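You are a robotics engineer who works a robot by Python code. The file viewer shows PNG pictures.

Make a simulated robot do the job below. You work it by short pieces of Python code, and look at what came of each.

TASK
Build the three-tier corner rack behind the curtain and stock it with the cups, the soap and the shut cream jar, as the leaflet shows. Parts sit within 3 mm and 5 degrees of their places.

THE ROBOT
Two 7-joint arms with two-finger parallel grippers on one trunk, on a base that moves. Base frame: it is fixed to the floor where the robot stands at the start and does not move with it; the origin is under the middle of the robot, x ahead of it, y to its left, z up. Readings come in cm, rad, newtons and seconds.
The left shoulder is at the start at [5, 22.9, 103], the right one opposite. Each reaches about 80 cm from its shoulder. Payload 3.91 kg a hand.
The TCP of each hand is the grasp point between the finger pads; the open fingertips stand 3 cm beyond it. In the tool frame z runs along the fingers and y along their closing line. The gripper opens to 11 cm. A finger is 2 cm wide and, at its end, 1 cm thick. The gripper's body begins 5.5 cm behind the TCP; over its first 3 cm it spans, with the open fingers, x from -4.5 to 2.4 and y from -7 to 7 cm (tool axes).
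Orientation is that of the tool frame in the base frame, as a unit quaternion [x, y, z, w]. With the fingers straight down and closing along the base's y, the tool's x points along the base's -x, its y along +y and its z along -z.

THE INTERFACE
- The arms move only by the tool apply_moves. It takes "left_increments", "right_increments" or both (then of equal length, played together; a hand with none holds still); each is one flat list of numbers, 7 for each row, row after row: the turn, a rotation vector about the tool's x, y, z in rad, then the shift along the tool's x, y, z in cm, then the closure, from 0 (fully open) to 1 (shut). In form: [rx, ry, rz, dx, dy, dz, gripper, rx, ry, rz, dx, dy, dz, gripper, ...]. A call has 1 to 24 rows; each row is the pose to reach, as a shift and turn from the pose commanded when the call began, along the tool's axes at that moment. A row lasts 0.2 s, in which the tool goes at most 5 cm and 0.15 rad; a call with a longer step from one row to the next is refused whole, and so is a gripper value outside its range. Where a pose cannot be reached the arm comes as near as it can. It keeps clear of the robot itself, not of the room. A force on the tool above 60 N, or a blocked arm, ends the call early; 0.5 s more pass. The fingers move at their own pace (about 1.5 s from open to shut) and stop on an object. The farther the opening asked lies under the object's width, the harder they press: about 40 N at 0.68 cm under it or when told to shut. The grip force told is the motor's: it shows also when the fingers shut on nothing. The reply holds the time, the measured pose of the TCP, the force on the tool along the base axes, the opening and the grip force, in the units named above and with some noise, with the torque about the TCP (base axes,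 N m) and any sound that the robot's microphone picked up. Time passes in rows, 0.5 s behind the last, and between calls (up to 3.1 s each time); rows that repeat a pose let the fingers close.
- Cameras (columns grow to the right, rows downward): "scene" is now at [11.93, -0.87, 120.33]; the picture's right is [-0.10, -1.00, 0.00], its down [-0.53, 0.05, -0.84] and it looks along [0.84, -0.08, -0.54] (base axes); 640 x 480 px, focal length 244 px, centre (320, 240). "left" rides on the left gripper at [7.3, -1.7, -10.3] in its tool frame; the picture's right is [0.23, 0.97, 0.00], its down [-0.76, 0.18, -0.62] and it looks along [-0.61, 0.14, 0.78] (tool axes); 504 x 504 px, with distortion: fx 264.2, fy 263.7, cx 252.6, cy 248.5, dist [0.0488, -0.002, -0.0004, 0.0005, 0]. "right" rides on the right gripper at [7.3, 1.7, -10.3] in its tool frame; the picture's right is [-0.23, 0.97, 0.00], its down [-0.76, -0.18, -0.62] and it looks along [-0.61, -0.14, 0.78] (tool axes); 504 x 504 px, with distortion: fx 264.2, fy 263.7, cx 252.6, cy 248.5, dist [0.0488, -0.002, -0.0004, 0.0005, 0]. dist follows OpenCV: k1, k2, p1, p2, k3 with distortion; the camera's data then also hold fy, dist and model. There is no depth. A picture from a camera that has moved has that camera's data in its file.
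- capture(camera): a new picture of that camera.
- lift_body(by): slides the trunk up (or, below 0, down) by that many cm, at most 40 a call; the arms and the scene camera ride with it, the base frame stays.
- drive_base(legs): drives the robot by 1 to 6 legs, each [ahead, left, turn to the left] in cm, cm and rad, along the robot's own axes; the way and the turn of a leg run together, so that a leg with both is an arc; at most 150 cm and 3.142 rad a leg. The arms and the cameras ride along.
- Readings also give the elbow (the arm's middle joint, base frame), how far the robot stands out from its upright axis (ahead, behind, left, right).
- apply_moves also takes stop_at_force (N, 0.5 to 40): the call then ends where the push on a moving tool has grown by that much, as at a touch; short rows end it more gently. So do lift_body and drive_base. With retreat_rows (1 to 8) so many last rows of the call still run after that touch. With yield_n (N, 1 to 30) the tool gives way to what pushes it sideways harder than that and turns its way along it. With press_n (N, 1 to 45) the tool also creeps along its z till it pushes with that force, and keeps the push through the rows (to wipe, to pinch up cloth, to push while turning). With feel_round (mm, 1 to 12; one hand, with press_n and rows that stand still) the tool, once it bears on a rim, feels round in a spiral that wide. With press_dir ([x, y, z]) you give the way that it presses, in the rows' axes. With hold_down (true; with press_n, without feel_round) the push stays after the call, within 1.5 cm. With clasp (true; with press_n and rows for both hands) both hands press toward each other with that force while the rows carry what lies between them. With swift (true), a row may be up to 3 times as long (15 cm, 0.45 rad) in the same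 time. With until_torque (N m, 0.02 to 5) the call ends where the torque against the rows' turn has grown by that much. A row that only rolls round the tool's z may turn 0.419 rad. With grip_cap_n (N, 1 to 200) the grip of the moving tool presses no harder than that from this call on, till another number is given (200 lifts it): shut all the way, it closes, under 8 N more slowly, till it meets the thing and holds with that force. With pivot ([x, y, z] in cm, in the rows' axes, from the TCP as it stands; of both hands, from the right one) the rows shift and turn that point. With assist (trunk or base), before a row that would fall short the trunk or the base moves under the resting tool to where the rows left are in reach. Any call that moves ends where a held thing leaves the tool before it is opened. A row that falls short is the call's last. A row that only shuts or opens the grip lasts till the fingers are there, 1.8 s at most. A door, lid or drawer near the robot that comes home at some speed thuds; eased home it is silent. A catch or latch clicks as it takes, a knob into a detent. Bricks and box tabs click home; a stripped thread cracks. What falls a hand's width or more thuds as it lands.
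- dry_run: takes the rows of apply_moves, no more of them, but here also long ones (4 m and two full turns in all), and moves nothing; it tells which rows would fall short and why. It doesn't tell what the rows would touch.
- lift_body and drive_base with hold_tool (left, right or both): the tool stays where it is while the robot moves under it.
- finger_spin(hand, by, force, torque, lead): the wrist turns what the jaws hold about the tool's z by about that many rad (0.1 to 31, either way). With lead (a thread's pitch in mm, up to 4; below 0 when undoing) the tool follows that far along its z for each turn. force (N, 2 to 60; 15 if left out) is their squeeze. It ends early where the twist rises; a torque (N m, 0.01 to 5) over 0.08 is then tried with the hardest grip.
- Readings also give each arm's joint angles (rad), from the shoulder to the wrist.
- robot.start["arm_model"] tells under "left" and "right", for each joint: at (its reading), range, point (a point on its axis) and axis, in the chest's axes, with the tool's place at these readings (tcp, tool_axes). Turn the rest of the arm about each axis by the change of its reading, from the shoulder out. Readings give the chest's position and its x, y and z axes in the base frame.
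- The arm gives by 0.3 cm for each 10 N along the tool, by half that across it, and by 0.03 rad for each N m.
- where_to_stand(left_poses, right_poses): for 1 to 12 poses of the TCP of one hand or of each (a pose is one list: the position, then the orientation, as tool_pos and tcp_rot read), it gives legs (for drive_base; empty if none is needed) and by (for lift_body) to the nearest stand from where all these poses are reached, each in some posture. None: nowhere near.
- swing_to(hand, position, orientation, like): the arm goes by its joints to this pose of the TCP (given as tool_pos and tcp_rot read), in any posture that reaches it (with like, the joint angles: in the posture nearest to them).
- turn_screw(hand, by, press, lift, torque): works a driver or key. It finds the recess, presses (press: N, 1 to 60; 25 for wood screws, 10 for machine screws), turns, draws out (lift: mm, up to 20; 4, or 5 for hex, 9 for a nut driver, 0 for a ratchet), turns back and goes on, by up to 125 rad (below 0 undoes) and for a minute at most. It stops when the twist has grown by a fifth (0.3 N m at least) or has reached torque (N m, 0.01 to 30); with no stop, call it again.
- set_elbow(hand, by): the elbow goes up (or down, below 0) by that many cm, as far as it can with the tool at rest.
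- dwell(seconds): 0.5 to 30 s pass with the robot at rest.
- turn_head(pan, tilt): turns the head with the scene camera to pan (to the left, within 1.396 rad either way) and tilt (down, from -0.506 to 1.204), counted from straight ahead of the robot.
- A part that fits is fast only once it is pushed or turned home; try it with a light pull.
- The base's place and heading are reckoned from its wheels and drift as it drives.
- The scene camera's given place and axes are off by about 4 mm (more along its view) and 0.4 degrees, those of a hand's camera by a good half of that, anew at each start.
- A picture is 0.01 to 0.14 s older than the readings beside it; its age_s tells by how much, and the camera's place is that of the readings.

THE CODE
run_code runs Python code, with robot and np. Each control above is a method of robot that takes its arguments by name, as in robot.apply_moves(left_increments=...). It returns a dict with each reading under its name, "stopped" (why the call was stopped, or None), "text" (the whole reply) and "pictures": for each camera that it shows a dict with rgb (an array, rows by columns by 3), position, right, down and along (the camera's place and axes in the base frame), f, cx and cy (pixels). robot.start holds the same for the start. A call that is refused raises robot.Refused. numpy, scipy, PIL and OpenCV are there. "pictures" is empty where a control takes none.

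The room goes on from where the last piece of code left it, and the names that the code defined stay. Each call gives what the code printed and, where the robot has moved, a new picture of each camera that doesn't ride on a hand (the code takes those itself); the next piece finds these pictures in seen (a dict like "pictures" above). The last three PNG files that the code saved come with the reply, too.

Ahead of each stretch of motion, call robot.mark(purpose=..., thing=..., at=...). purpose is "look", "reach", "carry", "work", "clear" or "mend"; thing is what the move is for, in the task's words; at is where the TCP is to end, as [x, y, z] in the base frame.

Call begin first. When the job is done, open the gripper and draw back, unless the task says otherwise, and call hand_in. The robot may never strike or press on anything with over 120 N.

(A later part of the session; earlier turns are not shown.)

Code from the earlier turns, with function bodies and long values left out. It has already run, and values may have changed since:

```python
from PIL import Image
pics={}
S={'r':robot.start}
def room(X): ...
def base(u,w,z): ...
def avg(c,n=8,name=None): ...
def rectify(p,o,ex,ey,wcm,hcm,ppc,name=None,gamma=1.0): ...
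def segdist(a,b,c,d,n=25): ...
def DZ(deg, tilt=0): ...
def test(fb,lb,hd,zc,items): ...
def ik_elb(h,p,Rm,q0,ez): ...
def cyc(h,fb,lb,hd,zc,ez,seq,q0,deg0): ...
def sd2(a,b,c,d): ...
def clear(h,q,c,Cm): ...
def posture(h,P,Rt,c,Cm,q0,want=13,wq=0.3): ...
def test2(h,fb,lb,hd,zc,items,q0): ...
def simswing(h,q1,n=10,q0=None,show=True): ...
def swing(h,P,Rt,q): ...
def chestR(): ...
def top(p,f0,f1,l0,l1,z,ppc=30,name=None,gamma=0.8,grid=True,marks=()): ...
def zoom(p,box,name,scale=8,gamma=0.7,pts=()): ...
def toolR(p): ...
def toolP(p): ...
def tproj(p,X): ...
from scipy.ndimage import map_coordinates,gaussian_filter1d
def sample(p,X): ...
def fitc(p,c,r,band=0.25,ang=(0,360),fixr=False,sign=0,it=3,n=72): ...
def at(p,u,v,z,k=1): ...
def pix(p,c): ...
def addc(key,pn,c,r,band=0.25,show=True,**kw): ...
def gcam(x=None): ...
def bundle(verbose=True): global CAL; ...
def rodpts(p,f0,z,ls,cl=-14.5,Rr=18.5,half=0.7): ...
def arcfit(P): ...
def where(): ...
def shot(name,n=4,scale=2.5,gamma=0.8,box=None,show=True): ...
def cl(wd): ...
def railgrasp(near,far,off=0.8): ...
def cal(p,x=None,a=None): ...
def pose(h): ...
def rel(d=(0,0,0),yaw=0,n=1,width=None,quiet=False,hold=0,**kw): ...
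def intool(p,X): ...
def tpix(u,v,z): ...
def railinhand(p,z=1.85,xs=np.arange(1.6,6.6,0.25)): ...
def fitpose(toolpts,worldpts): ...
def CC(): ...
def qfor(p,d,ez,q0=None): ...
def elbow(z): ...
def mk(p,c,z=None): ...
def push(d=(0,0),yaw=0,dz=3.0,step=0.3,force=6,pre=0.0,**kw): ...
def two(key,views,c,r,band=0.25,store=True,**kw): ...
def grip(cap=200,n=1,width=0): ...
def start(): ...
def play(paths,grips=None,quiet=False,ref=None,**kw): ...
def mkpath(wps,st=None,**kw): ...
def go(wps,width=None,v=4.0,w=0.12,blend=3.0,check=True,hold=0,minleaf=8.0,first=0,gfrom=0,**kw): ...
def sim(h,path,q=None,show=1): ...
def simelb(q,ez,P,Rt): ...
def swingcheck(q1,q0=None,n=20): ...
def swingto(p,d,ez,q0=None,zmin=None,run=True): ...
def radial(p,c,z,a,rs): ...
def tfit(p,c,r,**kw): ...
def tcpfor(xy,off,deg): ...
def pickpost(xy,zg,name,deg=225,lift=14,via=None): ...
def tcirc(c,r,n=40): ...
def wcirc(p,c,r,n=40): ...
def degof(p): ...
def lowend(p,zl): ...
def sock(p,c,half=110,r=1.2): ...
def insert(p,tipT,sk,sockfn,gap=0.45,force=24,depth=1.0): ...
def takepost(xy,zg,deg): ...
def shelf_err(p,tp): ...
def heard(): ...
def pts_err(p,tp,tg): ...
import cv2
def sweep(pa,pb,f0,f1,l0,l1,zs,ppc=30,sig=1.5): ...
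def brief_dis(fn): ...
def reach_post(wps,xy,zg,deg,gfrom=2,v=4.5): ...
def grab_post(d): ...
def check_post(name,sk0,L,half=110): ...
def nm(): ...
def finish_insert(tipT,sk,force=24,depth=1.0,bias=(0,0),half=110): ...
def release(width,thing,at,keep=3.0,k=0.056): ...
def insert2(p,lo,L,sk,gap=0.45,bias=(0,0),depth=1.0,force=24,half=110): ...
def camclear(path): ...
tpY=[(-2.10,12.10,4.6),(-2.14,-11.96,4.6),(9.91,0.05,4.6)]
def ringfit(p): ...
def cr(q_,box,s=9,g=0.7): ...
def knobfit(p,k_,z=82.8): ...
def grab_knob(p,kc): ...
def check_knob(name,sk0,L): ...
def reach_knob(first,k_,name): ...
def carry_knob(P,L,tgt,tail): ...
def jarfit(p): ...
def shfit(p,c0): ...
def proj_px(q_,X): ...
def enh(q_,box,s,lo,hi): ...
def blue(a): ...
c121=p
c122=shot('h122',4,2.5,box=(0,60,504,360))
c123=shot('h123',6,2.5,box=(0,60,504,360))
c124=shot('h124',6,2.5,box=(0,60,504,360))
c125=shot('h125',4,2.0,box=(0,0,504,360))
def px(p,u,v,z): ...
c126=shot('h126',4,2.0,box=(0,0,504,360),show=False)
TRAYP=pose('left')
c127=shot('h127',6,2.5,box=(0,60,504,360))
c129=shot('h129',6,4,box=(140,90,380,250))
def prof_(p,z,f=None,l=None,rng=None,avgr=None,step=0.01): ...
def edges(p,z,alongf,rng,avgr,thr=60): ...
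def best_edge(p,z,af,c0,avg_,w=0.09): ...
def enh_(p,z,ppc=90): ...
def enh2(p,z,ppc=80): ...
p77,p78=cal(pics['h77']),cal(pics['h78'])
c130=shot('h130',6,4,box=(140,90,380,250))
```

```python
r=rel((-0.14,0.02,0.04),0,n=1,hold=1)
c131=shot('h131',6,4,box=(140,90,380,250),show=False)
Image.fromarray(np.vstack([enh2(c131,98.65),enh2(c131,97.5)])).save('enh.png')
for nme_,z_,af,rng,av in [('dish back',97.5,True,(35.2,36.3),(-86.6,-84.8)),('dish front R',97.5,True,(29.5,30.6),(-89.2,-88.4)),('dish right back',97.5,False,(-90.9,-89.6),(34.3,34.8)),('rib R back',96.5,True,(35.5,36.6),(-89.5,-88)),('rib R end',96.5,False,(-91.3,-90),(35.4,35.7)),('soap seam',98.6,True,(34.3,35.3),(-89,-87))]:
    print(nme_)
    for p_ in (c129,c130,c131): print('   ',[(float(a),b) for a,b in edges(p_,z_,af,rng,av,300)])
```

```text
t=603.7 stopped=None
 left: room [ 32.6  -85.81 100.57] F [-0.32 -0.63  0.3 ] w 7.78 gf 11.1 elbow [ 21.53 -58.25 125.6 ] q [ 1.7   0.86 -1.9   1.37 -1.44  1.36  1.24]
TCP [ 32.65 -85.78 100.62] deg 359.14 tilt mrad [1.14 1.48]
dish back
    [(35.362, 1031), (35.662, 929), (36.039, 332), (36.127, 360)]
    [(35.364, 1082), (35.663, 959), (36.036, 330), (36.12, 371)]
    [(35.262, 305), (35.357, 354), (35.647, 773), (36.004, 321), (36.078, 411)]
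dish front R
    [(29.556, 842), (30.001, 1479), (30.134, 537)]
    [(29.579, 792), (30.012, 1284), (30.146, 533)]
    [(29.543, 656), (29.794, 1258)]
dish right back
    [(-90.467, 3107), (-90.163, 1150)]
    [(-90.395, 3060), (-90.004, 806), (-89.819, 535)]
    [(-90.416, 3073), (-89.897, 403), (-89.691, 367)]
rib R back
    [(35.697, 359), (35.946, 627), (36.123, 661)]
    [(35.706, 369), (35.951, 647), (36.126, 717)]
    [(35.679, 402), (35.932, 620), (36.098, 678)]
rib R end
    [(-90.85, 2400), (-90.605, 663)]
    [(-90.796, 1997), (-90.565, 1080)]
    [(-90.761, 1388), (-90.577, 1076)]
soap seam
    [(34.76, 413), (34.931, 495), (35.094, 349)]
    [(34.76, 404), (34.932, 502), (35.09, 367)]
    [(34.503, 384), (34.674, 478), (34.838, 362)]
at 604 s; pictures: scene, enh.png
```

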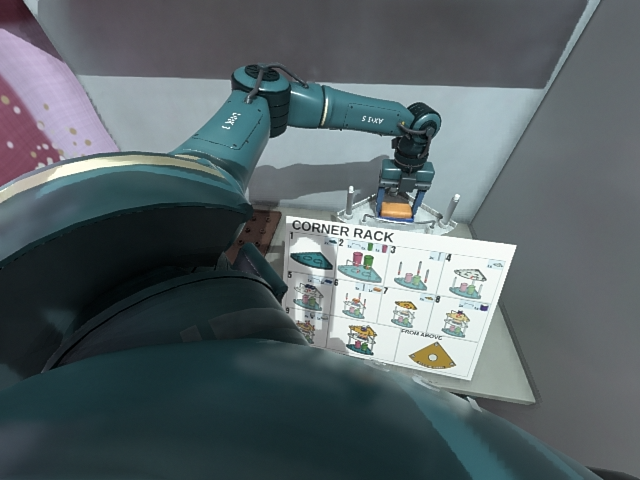

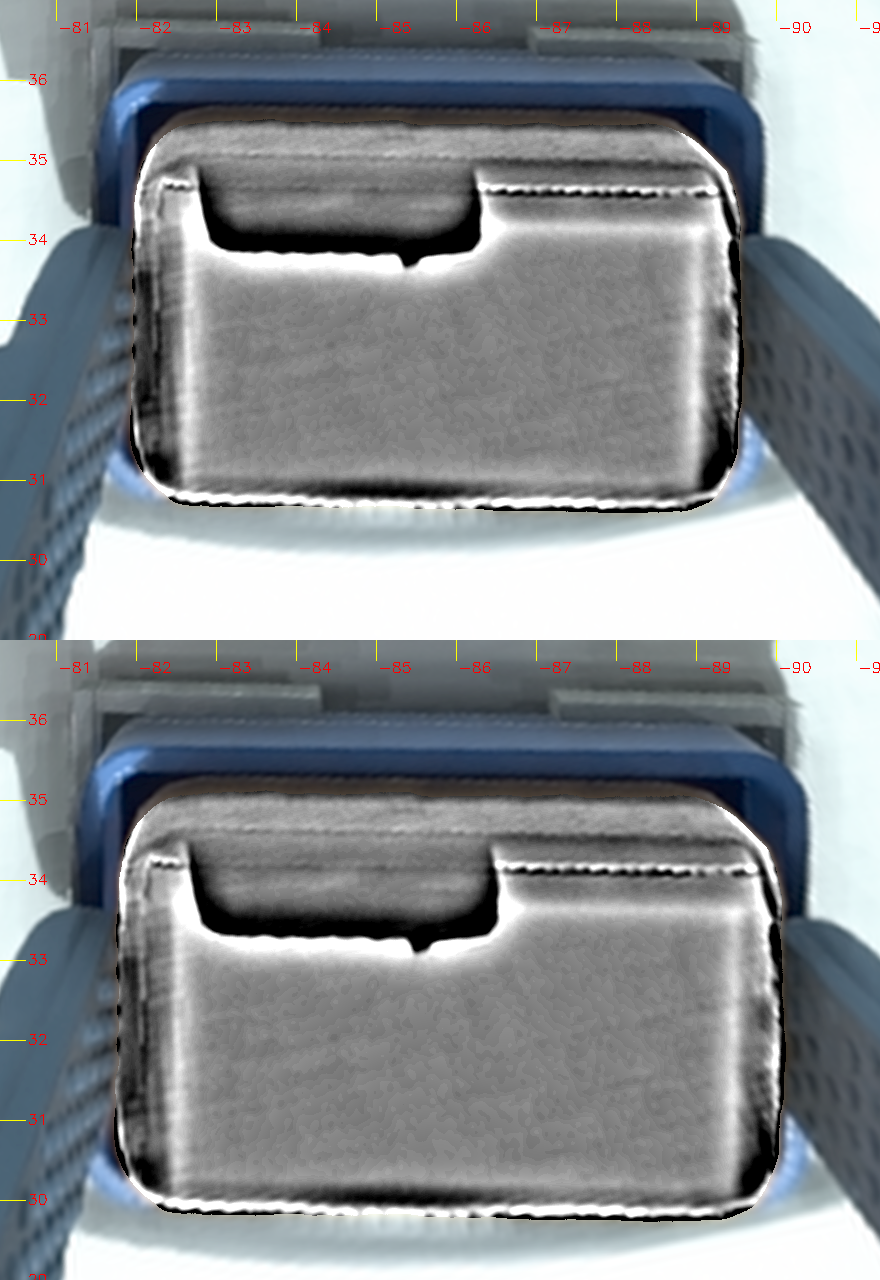

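```python
release(8.6,'soap',(32.7,-85.8,108));heard()
c132=shot('h132',6,4,box=(140,90,380,250))
for nme_,z_,af,rng,av in [('dish back',97.5,True,(35.2,36.3),(-86.6,-84.8)),('rib R back',96.5,True,(35.5,36.6),(-89.5,-88)),('soap seam',98.6,True,(34.3,35.3),(-89,-87))]:
    print(nme_,[(float(a),b) for a,b in edges(c132,z_,af,rng,av,300)])
S['cmd']=None
wps=[((32.7,-85.78,107.5),359.0),((32.8,-84.0,111.5),358.9),((33,-64,111.5),358.8),((33,-45,108),358.6),((32.75,-23.9,96),358.4),((32.75,-23.75,87.0),358.4)]
path=mkpath(wps,v=4.0,w=0.12,blend=3.0)
q=sim('left',path,show=3);print(len(path),S['minleaf'],S['maxe'],camclear(path))
for P_,R_ in path: print(room(P_),end=' ')
```

```text
t=604.3 stopped=None
 left: room [ 32.6  -85.81 100.58] F [ 0.67  0.53 -0.9 ] w 8.56 gf 0.0 elbow [ 21.53 -58.25 125.6 ] q [ 1.7   0.86 -1.9   1.37 -1.44  1.36  1.24]
HEARD: []
dish back [(35.359, 355), (35.649, 807), (36.008, 326), (36.078, 419)]
rib R back [(35.681, 415), (35.933, 611), (36.099, 712)]
soap seam [(34.51, 396), (34.682, 492), (34.846, 372)]
sim 0 [ 32.67 -85.78 102.63] elb [ 21.41 -58.33 126.41] q [ 1.74  0.87 -1.89  1.38 -1.43  1.4   1.23] e0.00 leaf 18.0 least 18.0
sim 3 [ 32.83 -81.28 111.5 ] elb [ 20.5  -53.89 129.21] q [ 1.91  1.   -1.85  1.46 -1.39  1.6   1.19] e0.00 leaf 20.8 least 18.0
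sim 6 [ 32.95 -69.3  111.5 ] elb [ 17.18 -44.   126.63] q [ 2.    1.34 -1.85  1.66 -1.47  1.69  1.06] e0.00 leaf 22.0 least 18.0
sim 9 [ 33.   -57.43 110.29] elb [ 11.86 -37.08 122.78] q [ 2.04  1.65 -1.82  1.72 -1.58  1.79  0.81] e0.00 leaf 22.8 least 18.0
sim 12 [ 33.   -45.7  107.98] elb [  6.57 -33.3  119.78] q [ 2.02  1.89 -1.76  1.63 -1.7   1.82  0.48] e0.00 leaf 25.9 least 18.0
sim 15 [ 32.88 -35.16 102.41] elb [  3.17 -31.74 118.35] q [ 1.99  2.01 -1.81  1.41 -1.77  1.69  0.15] e0.00 leaf 28.1 least 18.0
sim 18 [ 32.76 -25.04  96.31] elb [  3.63 -32.07 117.72] q [ 2.04  2.   -1.96  1.02 -1.75  1.5  -0.2 ] e0.00 leaf 27.7 least 18.0
sim 21 [ 32.75 -23.75  87.  ] elb [  5.86 -34.16 114.54] q [ 2.36  1.98 -2.43  0.76 -1.69  1.29 -0.33] e0.00 leaf 25.7 least 18.0
22 18.02073482296808 0.00012785346411367643 25.214011685862488
[ 32.67 -85.78 102.63] [ 32.7 -85.7 106.6] [ 32.77 -84.46 110.25] [ 32.83 -81.28 111.5 ] [ 32.87 -77.28 111.5 ] [ 32.91 -73.29 111.5 ] [ 32.95 -69.3  111.5 ] [ 32.98 -65.31 111.46] [ 33.   -61.36 111.01] [ 33.   -57.43 110.29] [ 33.   -53.5  109.57] [ 33.   -49.58 108.84] [ 33.   -45.7  107.98] [ 32.97 -42.1  106.35] [ 32.92 -38.63 104.38] [ 32.88 -35.16 102.41] [ 32.84 -31.69 100.43] [ 32.8  -28.22  98.46] [ 32.76 -25.04  96.31] [ 32.75 -23.85  92.99] [ 32.75 -23.78  89.  ] [ 32.75 -23.75  87.  ]
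at 604 s; pictures: scene, h132.png
```

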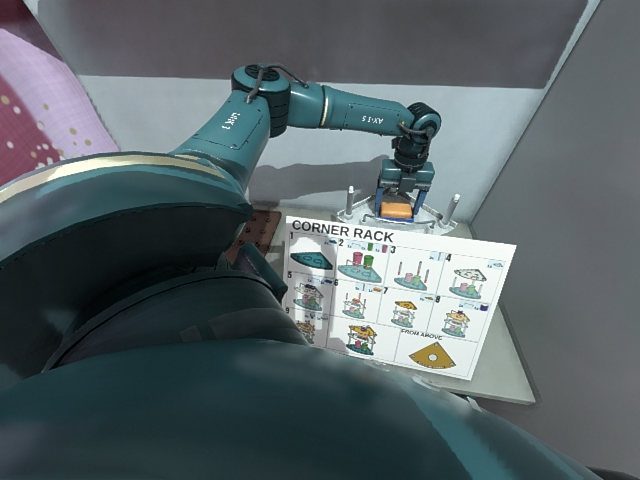

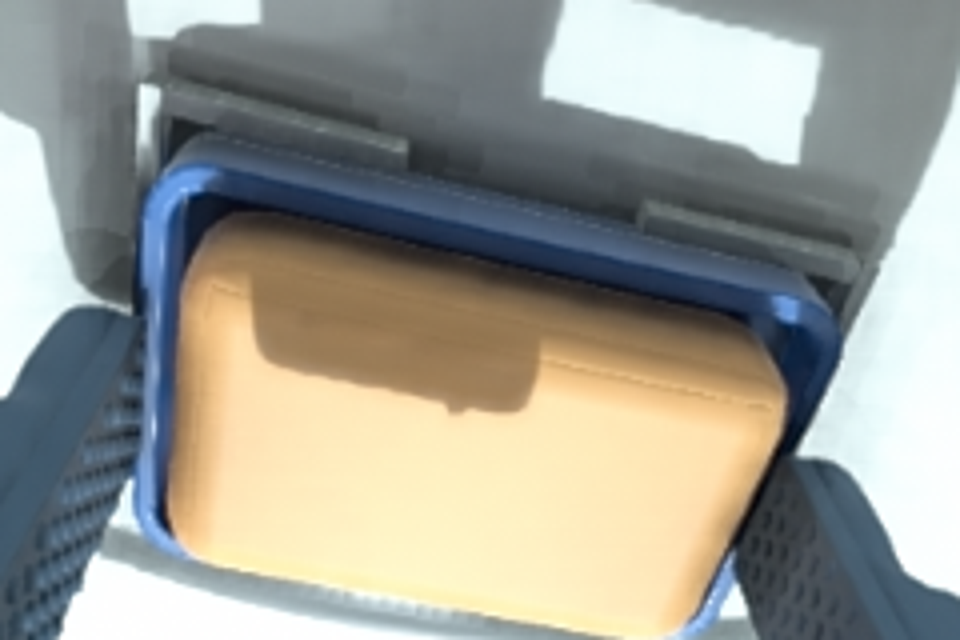

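```python
robot.mark(purpose='reach',thing='yellow shelf',at=list(base(32.57,-23.68,84.95)))
r=go(wps,v=4.0,hold=1);heard()
c133=shot('h133',6,2.5,box=(0,60,504,360))
```

```text
sim 21 [ 32.75 -23.75  87.  ] elb [  5.86 -34.16 114.54] q [ 2.36  1.98 -2.43  0.76 -1.69  1.29 -0.33] e0.00 leaf 25.7 least 18.0
t=609.2 stopped=None
 left: room [ 32.79 -23.55  86.81] F [-0.47  0.48  0.2 ] w 8.56 gf 0.1 elbow [  6.32 -34.49 115.03] q [ 2.38  1.96 -2.48  0.73 -1.65  1.27 -0.35]
TCP [ 32.76 -23.55  86.8 ] deg 358.20 tilt mrad [-1.7  -4.44]
HEARD: []
at 609 s; pictures: scene, h133.png
```

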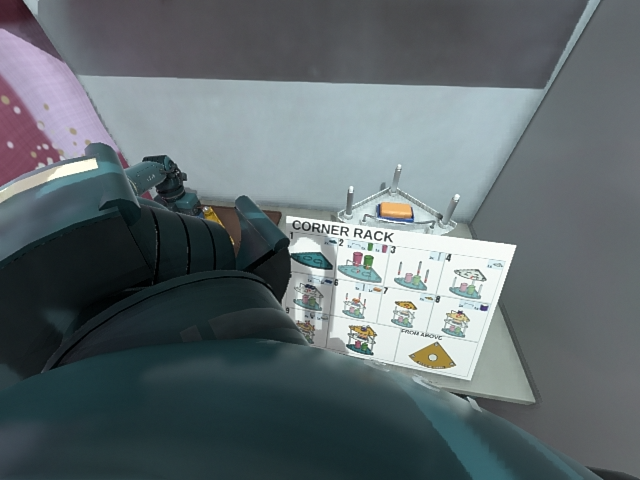

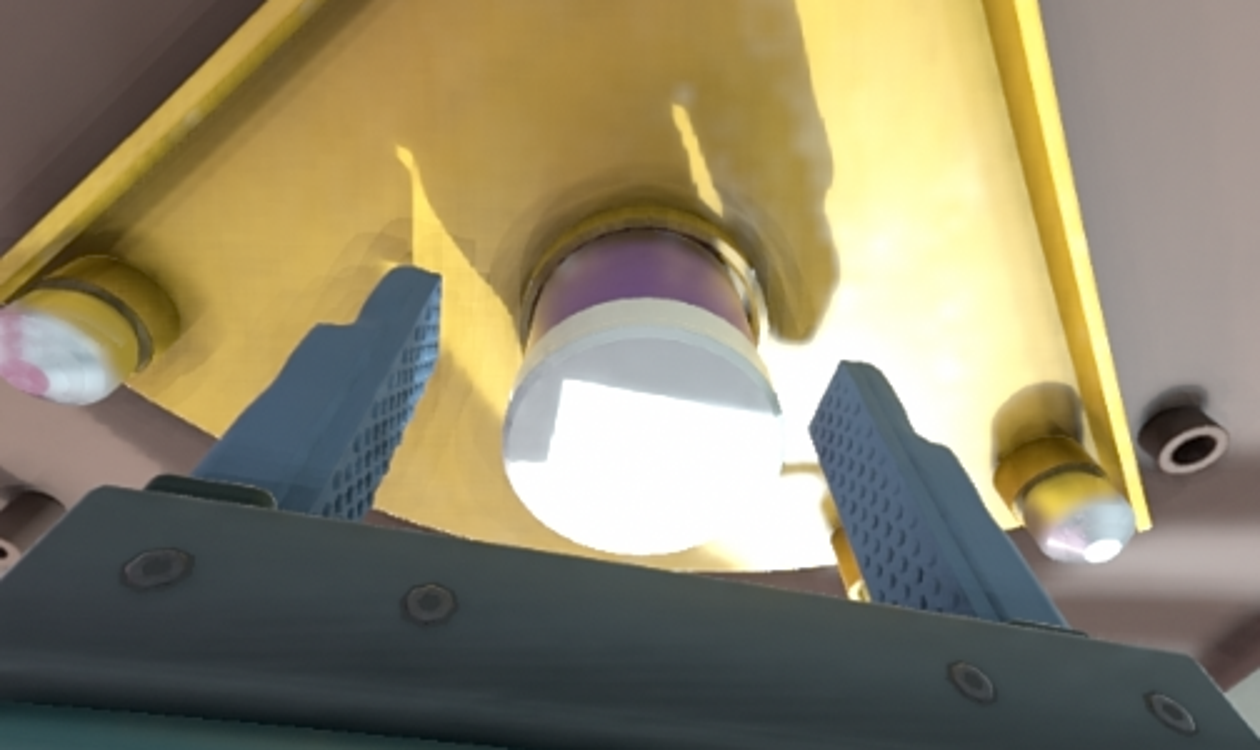

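```python
r=push((-0.16,-0.11),0.15,dz=2.2,step=0.25,force=4,pre=1.0)
print(room(TRAYP[0]))
c134=shot('h134',4,2.5,box=(0,60,504,360),show=False)
def ana(pa_,pb_,name='ana.png',box=(0,0,504,320),scale=2.5):
    A_=cv2.cvtColor(np.clip(pa_['rgb'],0,255).astype(np.uint8),cv2.COLOR_RGB2GRAY);B_=cv2.cvtColor(np.clip(pb_['rgb'],0,255).astype(np.uint8),cv2.COLOR_RGB2GRAY)
    im=np.dstack([A_,B_,B_])[box[1]:box[3],box[0]:box[2]]
    Image.fromarray(cv2.resize(im,None,fx=scale,fy=scale,interpolation=cv2.INTER_CUBIC)).save(name)
ana(c126,c134)
```

```text
t=611.4 stopped=stopped in row 6 (left hand): the force on the tool changed by as much as was asked; the commanded pose now lies on the row's line, as far along as the tool got
 left: room [ 32.8  -23.91  85.02] F [-1.11 -0.14  0.4 ] w 8.56 gf 0.3 elbow [  6.34 -35.28 112.1 ] q [ 2.56  2.03 -2.46  0.69 -1.85  1.32 -0.38]
TCP [ 32.8  -23.88  84.96] deg 358.16 tilt mrad [-0.79 -2.24]
torque [ 0.04 -0.01  0.  ]
[ 32.57 -23.68  84.95]
at 611 s; pictures: scene, ana.png
```

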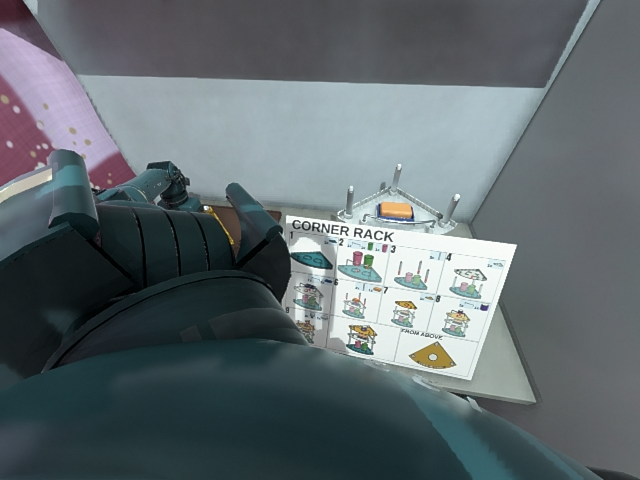

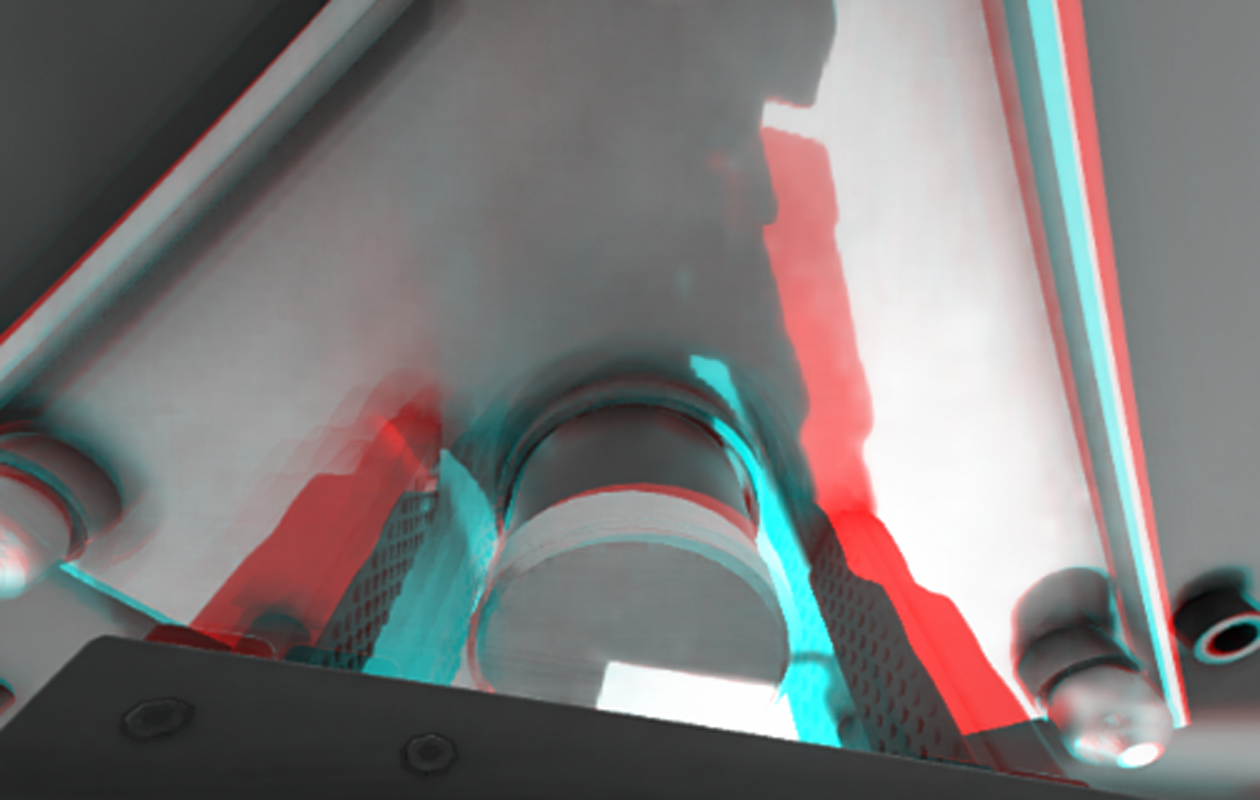

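```python
r=grip(40);where()
c135=shot('h135',6,2.5,box=(0,60,504,360),show=False)
# edges of the shelf in tool coordinates
def tsample(p,T): 
    X=p['P']+p['R'].apply(T.reshape(-1,3));return sample(p,X.reshape(T.shape))
def ttop(p,z,x0,x1,y0,y1,ppc=40):
    xs=np.arange(x1,x0,-1/ppc);ys=np.arange(y0,y1,1/ppc);YY,XX=np.meshgrid(ys,xs)
    return np.clip(tsample(p,np.dstack([XX,YY,np.full(XX.shape,z)])),0,255).astype(np.uint8)
A_=ttop(c123,2.0,-8,11,-15.5,15.5);B_=ttop(c135,2.0,-8,11,-15.5,15.5)
Image.fromarray(np.vstack([A_,B_])).save('tt.png')
```

```text
t=612.6 stopped=None
 left: room [ 32.82 -23.9   85.04] F [-0.13 -0.25  2.1 ] w 5.84 gf 39.6 elbow [  6.49 -35.39 112.16] q [ 2.56  2.02 -2.46  0.69 -1.85  1.31 -0.37]
TCP [ 32.81 -23.88  84.98] deg 358.36 tilt mrad [ 0.32 -0.8 ]
at 613 s; pictures: scene, tt.png
```

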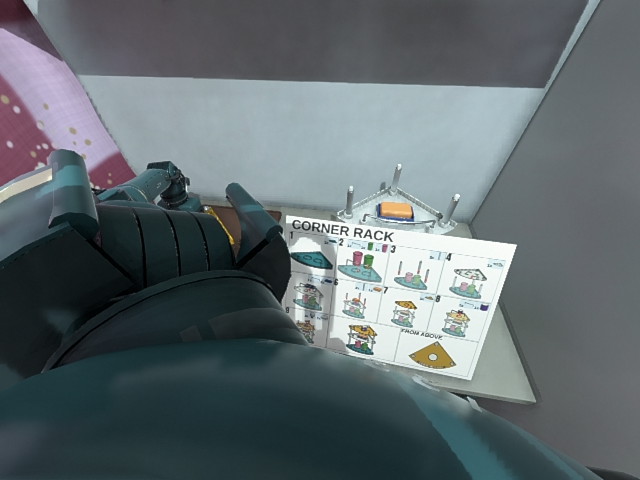

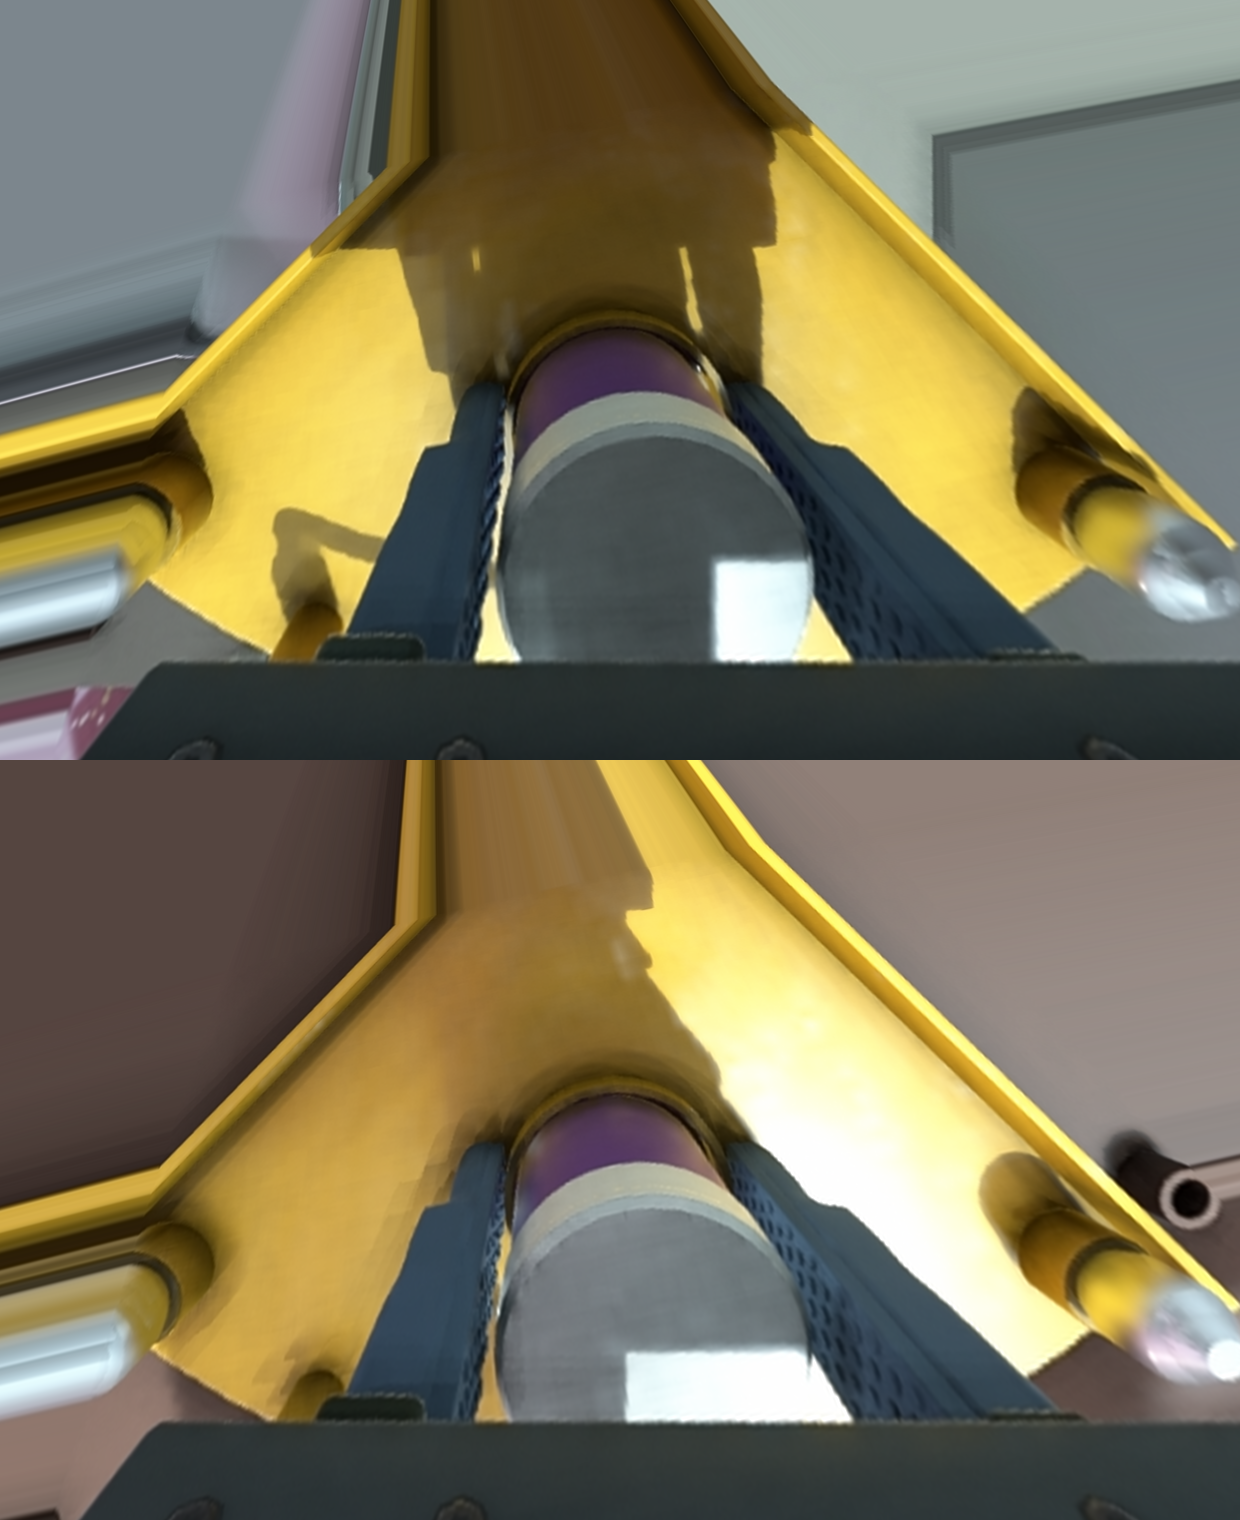

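```python
def edge_t(p,P0,nrm,z,half=0.45,along=0.4,sign=-1):
    nrm=np.array(nrm,float);nrm/=np.linalg.norm(nrm);tg=np.array([-nrm[1],nrm[0]])
    s=np.arange(-half,half,0.01);t=np.linspace(-along,along,15)
    XY=np.array(P0)+s[None,:,None]*nrm+t[:,None,None]*tg
    v=tsample(p,np.dstack([XY,np.full(XY.shape[:2],z)])).mean(0)
    y=v[:,0]*0.5+v[:,1]*0.5-v[:,2]   # yellowness
    g=sign*gaussian_filter1d(y,3,order=1,mode='nearest');i=g[3:-3].argmax()+3
    return s[i]+0.01*0.5*(g[i-1]-g[i+1])/(g[i-1]-2*g[i]+g[i+1]),g[i]*100
# points on the outline, tool coordinates (from the picture above)
def pxT(u,v): return (11-v/40,-15.5+u/40)
EP=[(pxT(200,356),(0.707,-0.707),2.0),(pxT(260,297),(0.707,-0.707),2.0),(pxT(350,208),(0.707,-0.707),2.0),
    (pxT(850,158),(0.707,0.707),2.0),(pxT(950,260),(0.707,0.707),2.0),(pxT(1050,361),(0.707,0.707),2.0),(pxT(1200,513),(0.707,0.707),2.0),
    (pxT(200,613),(-0.84,-0.54),2.0),(pxT(1055,590),(-0.82,0.57),2.0)]
def inhand(pr_,pn_):
    A=[];b=[]
    for P0,n_,z_ in EP:
        e0,g0=edge_t(pr_,P0,n_,z_);e1,g1=edge_t(pn_,P0,n_,z_)
        A.append([n_[0],n_[1],-n_[0]*P0[1]+n_[1]*P0[0]]);b.append(e1-e0)
    A=np.array(A);b=np.array(b);x=np.linalg.lstsq(A,b,rcond=None)[0]
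    print('shift tool x,y %.3f %.3f, turn about tool z %.2f deg'%(x[0],x[1],np.degrees(x[2])),'res',(A@x-b).round(3));return x
inhand(c123,c124);inhand(c123,c125);inhand(c123,c126);inhand(c125,c135);IH=inhand(c123,c135)
S['cmd']=None
wps=[((32.8,-23.95,90),358.4),((32.8,-25,100),358.4),((33,-42,111),358.45),((33,-56,113.8),358.5),((33,-80,113.8),358.5),((33.0,-85.8,113.0),358.5),((33.0,-85.84,111.3),358.5)]
path=mkpath(wps,v=3.3,w=0.12,blend=3.0)
q=sim('left',path,show=4);print(len(path),S['minleaf'],S['maxe'],camclear(path))
```

```text
shift tool x,y 0.001 0.001, turn about tool z -0.01 deg res [ 0.  0. -0.  0. -0.  0.  0.  0.  0.]
shift tool x,y 0.006 0.034, turn about tool z 0.17 deg res [-0.01 -0.02 -0.03  0.01  0.01 -0.03 -0.02 -0.02 -0.06]
shift tool x,y 0.011 0.033, turn about tool z 0.16 deg res [-0.01 -0.02 -0.03  0.01  0.   -0.01 -0.03 -0.02 -0.05]
shift tool x,y -0.164 0.029, turn about tool z -0.44 deg res [-0.   -0.01 -0.02  0.02  0.01  0.01 -0.04  0.01 -0.03]
shift tool x,y -0.158 0.063, turn about tool z -0.28 deg res [-0.02 -0.03 -0.04  0.04  0.01 -0.02 -0.06 -0.01 -0.09]
sim 0 [ 32.81 -23.9   86.6 ] elb [  5.7  -34.69 112.86] q [ 2.49  2.02 -2.39  0.75 -1.85  1.34 -0.34] e0.00 leaf 25.3 least 25.3
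sim 4 [ 32.81 -25.34  99.29] elb [  3.68 -32.48 116.05] q [ 2.2   2.03 -1.87  1.06 -1.93  1.67 -0.21] e0.00 leaf 27.3 least 25.3
sim 8 [ 32.92 -35.51 106.8 ] elb [  4.42 -32.67 116.68] q [ 2.2   2.   -1.77  1.42 -1.89  1.9   0.14] e0.00 leaf 27.2 least 25.3
sim 12 [ 33.   -47.15 112.03] elb [  8.37 -34.54 119.29] q [ 2.24  1.83 -1.82  1.62 -1.73  1.98  0.52] e0.00 leaf 25.9 least 25.3
sim 16 [ 33.   -59.96 113.8 ] elb [ 13.51 -38.74 124.22] q [ 2.2   1.56 -1.91  1.69 -1.53  1.86  0.87] e0.00 leaf 23.9 least 23.9
sim 20 [ 33.   -72.95 113.8 ] elb [ 18.33 -46.98 129.05] q [ 2.08  1.22 -1.94  1.59 -1.4   1.68  1.1 ] e0.00 leaf 22.8 least 22.8
sim 24 [ 33.   -85.63 112.77] elb [ 20.6  -58.26 131.01] q [ 1.95  0.84 -1.91  1.32 -1.32  1.58  1.18] e0.00 leaf 21.6 least 21.6
sim 25 [ 33.   -85.84 111.3 ] elb [ 20.73 -58.4  130.48] q [ 1.92  0.84 -1.92  1.33 -1.33  1.55  1.19] e0.00 leaf 21.2 least 21.2
26 21.19941957696721 9.335060642076907e-05 28.2002052538161
at 613 s; pictures: none, as the robot has not moved
```

```python
robot.mark(purpose='carry',thing='yellow shelf',at=list(base(32.96,-85.81,108.75)))
wps=[((32.8,-23.95,90),358.35),((32.8,-25,100),358.3),((33,-42,111),358.2),((33,-56,113.8),358.1),((33,-80,113.8),358.1),((33.0,-85.7,113.0),358.1),((33.0,-85.75,111.3),358.1)]
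r=go(wps,v=3.3,hold=1);heard()
c136=shot('h136',6,2.5,box=(0,60,504,360))
IH=inhand(c124,c136)
def seat_err(p,IH):
    tp=np.array(tpY);th=IH[2];Rm=np.array([[np.cos(th),-np.sin(th)],[np.sin(th),np.cos(th)]])
    tn=np.c_[tp[:,:2]@Rm.T+IH[:2],tp[:,2]]
    tg=[room(c123['P']+c123['R'].apply(t))[:2] for t in tp]
    return pts_err(p,tn,tg)
sh,yw,z_=seat_err(c136,IH);print(z_)
```

```text
sim 25 [ 33.   -85.75 111.3 ] elb [ 20.73 -58.31 130.47] q [ 1.92  0.85 -1.92  1.33 -1.33  1.55  1.18] e0.00 leaf 21.2 least 21.2
t=618.9 stopped=None
 left: room [ 33.4  -85.69 111.31] F [-0.24  0.76 -2.9 ] w 5.84 gf 40.0 elbow [ 21.47 -58.41 125.64] q [ 1.67  0.87 -1.51  1.32 -1.54  1.72  1.2 ]
TCP [ 33.32 -85.72 111.28] deg 358.48 tilt mrad [-1.78 -2.12]
HEARD: []
shift tool x,y -0.149 0.037, turn about tool z -0.38 deg res [-0.   -0.01 -0.02  0.03  0.01 -0.01 -0.03  0.01 -0.03]
pts [[30.82, -97.82, 106.71], [31.26, -73.77, 106.66], [43.07, -86.01, 106.66]] err [[-0.43, -0.08], [-0.29, -0.09], [-0.36, -0.15]] yaw -0.33 shift [-0.36 -0.1 ]
106.67536145516497
at 619 s; pictures: scene, h136.png
```

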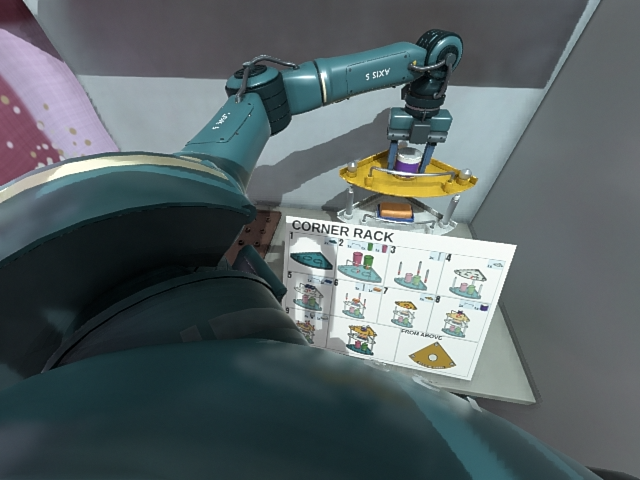

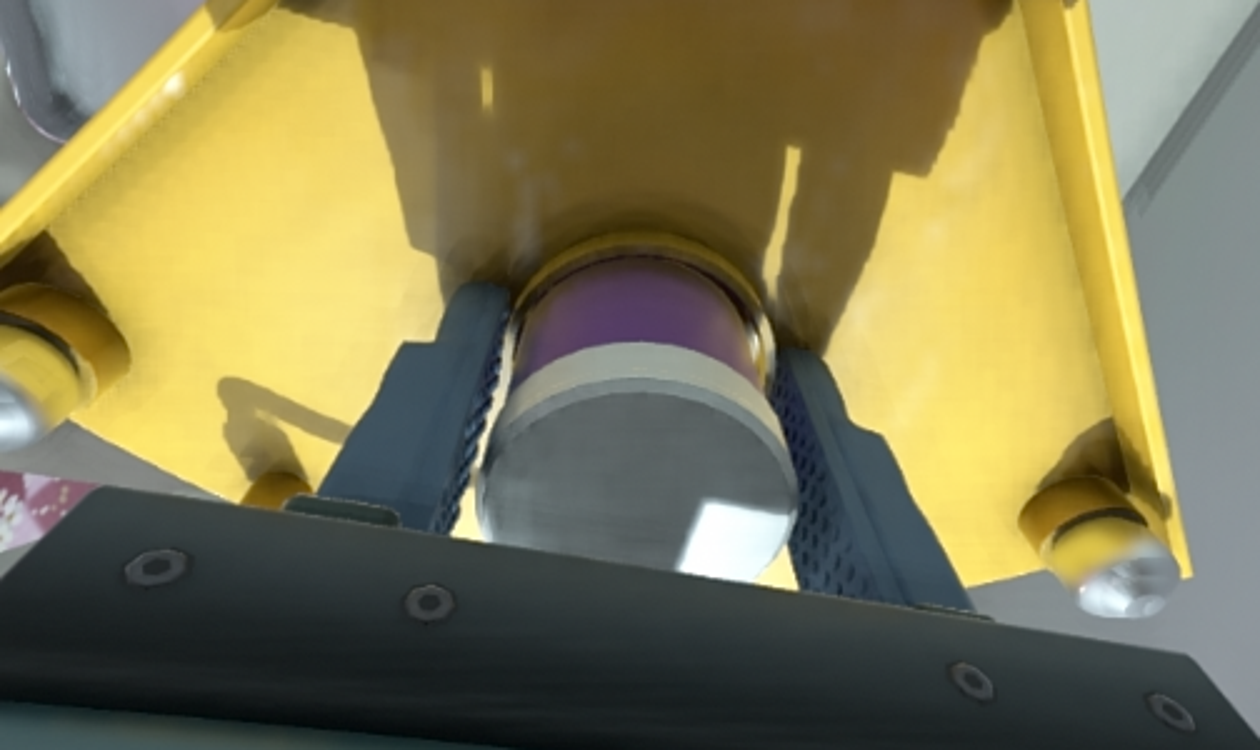

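```python
r=rel((sh[0]*0.85,sh[1]*0.85,-1.1),yw*0.85,n=2,hold=1)
c137=shot('h137',4,2.5,box=(0,60,504,360),show=False)
IH=inhand(c124,c137);sh,yw,z_=seat_err(c137,IH);print(z_)
```

```text
t=619.6 stopped=None
 left: room [ 32.99 -85.88 110.3 ] F [ 0.09 -0.29 -4.  ] w 5.84 gf 39.5 elbow [ 21.37 -58.61 125.38] q [ 1.65  0.87 -1.51  1.34 -1.55  1.7   1.21]
TCP [ 32.96 -85.85 110.31] deg 357.86 tilt mrad [ 1.01 -0.03]
shift tool x,y -0.149 0.038, turn about tool z -0.38 deg res [-0.   -0.01 -0.02  0.03  0.01 -0.01 -0.03  0.01 -0.03]
pts [[30.34, -97.91, 105.7], [31.04, -73.86, 105.7], [42.72, -86.23, 105.72]] err [[0.05, 0.0], [-0.07, 0.01], [-0.01, 0.07]] yaw 0.3 shift [-0.01  0.02]
105.70806276429653
at 620 s; pictures: scene
```

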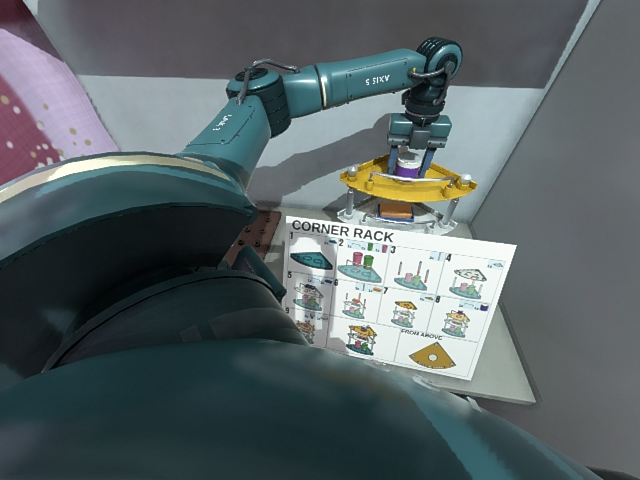

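```python
r=push((0,0.01),0.15,dz=2.1,step=0.2,force=6);heard()
c138=shot('h138',4,2.5,box=(0,60,504,360))
IH=inhand(c124,c138);sh,yw,z_=seat_err(c138,IH);print(z_)
```

```text
t=622.5 stopped=stopped in row 12 (left hand): the force on the tool changed by as much as was asked; the commanded pose now lies on the row's line, as far along as the tool got
 left: room [ 32.79 -85.79 108.8 ] F [ 0.05 -0.82 -1.7 ] w 5.84 gf 40.2 elbow [ 21.62 -58.24 125.03] q [ 1.62  0.88 -1.51  1.36 -1.56  1.67  1.22]
TCP [ 32.82 -85.82 108.73] deg 357.97 tilt mrad [2.12 0.9 ]
torque [0.03 0.01 0.05]
HEARD: []
shift tool x,y -0.148 0.038, turn about tool z -0.39 deg res [-0.   -0.01 -0.02  0.03  0.01 -0.01 -0.03  0.01 -0.03]
pts [[30.23, -97.89, 104.11], [30.88, -73.84, 104.13], [42.58, -86.19, 104.15]] err [[0.16, -0.02], [0.09, -0.02], [0.13, 0.02]] yaw 0.18 shift [ 0.12 -0.01]
104.13012330101499
at 622 s; pictures: scene, h138.png
```

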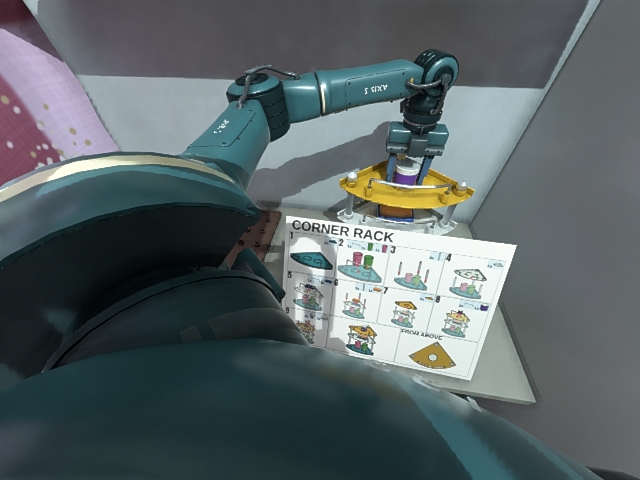

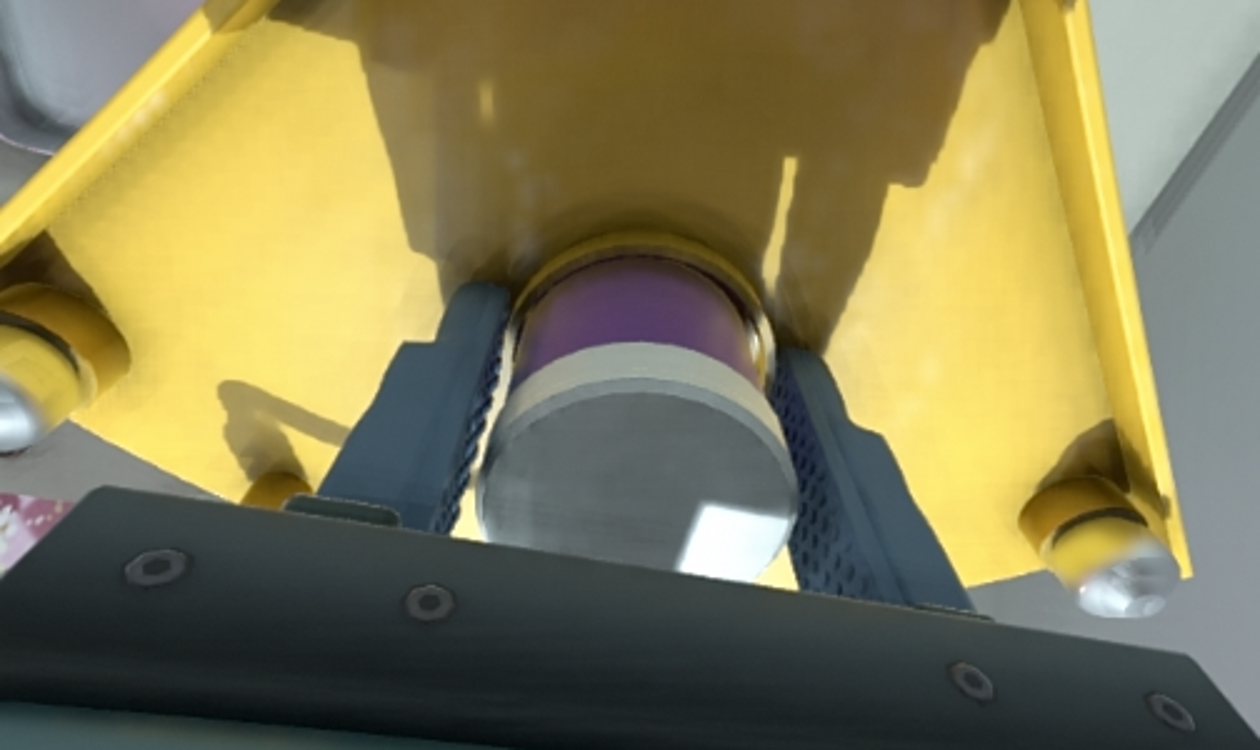

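```python
for k_ in ['AP','RS','LS','APw','RSw','LSw','APy','RSy','LSy','tgY','tpY','tpW','JAR','rc0','off','lc2','jc','rc2']:
    print(k_,np.round(np.array(globals()[k_],float),2).tolist() if not isinstance(globals()[k_],dict) else globals()[k_])
def lidfit(p,c0=(32.7,-85.85),z=110.9):
    c=np.array([c0[0],c0[1],z]);r_=2.5
    for b in (0.3,0.15,0.1): c,r_,e=fitc(p,c,r_,band=b,ang=(-100,100))
    return c,r_,e
def ringfit2(p,c0=(32.8,-85.9)):
    c=np.array([c0[0],c0[1],106.4])
    for b in (0.15,0.1): c,r_,e=fitc(p,c,2.92,band=b,ang=(-60,60),fixr=True)
    return c,r_,e
for n_,p_ in (('121',c121),('122',c122),('123',c123),('138',c138)):
    print(n_,'lid',lidfit(p_),'ring',ringfit2(p_))
Image.fromarray(np.vstack([np.hstack([top(p_,28.5,37.5,-90.3,-81.3,z_,70,gamma=0.7) for p_ in (c123,c138)]) for z_ in (106.4,110.9)])).save('tj.png')
```

```text
AP [42.73, -85.97]
RS [30.47, -97.76]
LS [30.96, -73.7]
APw [42.74, -86.03, 97.1]
RSw [30.46, -97.8, 97.1]
LSw [30.95, -73.75, 97.1]
APy [42.74, -86.1, 107.0]
RSy [30.45, -97.92, 107.0]
LSy [30.96, -73.87, 107.0]
tgY [[30.42, -97.8], [30.92, -73.77], [42.73, -86.02]]
tpY [[-2.1, 12.1, 4.6], [-2.14, -11.96, 4.6], [9.91, 0.05, 4.6]]
tpW [[-2.12, 12.04, 4.45], [-2.12, -12.0, 4.45], [9.9, 0.02, 4.45]]
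Traceback (most recent call last):
  File "code270", line 2, in <module>
    print(k_,np.round(np.array(globals()[k_],float),2).tolist() if not isinstance(globals()[k_],dict) else globals()[k_])
                      ~~~~~~~~^^^^^^^^^^^^^^^^^^^^^
ValueError: setting an array element with a sequence. The requested array has an inhomogeneous shape after 1 dimensions. The detected shape was (2,) + inhomogeneous part.
at 622 s; pictures: none, as the robot has not moved
```

```python
def lidfit(p,c0=(32.7,-85.85),z=110.9):
    c=np.array([c0[0],c0[1],z]);r_=2.5
    for b in (0.3,0.15,0.1): c,r_,e=fitc(p,c,r_,band=b,ang=(-100,100))
    return c,r_,e
def ringfit2(p,c0=(32.8,-85.9)):
    c=np.array([c0[0],c0[1],106.4])
    for b in (0.15,0.1): c,r_,e=fitc(p,c,2.92,band=b,ang=(-60,60),fixr=True)
    return c,r_,e
for n_,p_ in (('121',c121),('122',c122),('123',c123),('138',c138)):
    print(n_,'lid',lidfit(p_),'ring',ringfit2(p_))
Image.fromarray(np.vstack([np.hstack([top(p_,28.5,37.5,-90.3,-81.3,z_,70,gamma=0.7) for p_ in (c123,c138)]) for z_ in (106.4,110.9)])).save('tj.png')
```

```text
121 lid (array([ 32.74, -85.8 , 110.9 ]), np.float64(2.540087963561193), 0.003477680157172493) ring (array([ 32.86, -85.95, 106.4 ]), 2.92, 0.017630778925566422)
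122 lid (array([ 32.81, -85.86, 110.9 ]), np.float64(2.637906275905406), 0.005613102148342624) ring (array([ 32.78, -85.93, 106.4 ]), 2.92, 0.005113475303370647)
123 lid (array([ 32.65, -85.78, 110.9 ]), np.float64(2.609132838302521), 0.01061089909620394) ring (array([ 32.83, -85.87, 106.4 ]), 2.92, 0.007312061612835137)
138 lid (array([ 32.7 , -85.72, 110.9 ]), np.float64(2.626518400762446), 0.0027569292917766124) ring (array([ 32.7 , -85.84, 106.4 ]), 2.92, 0.008103308838227187)
at 622 s; pictures: tj.png
```

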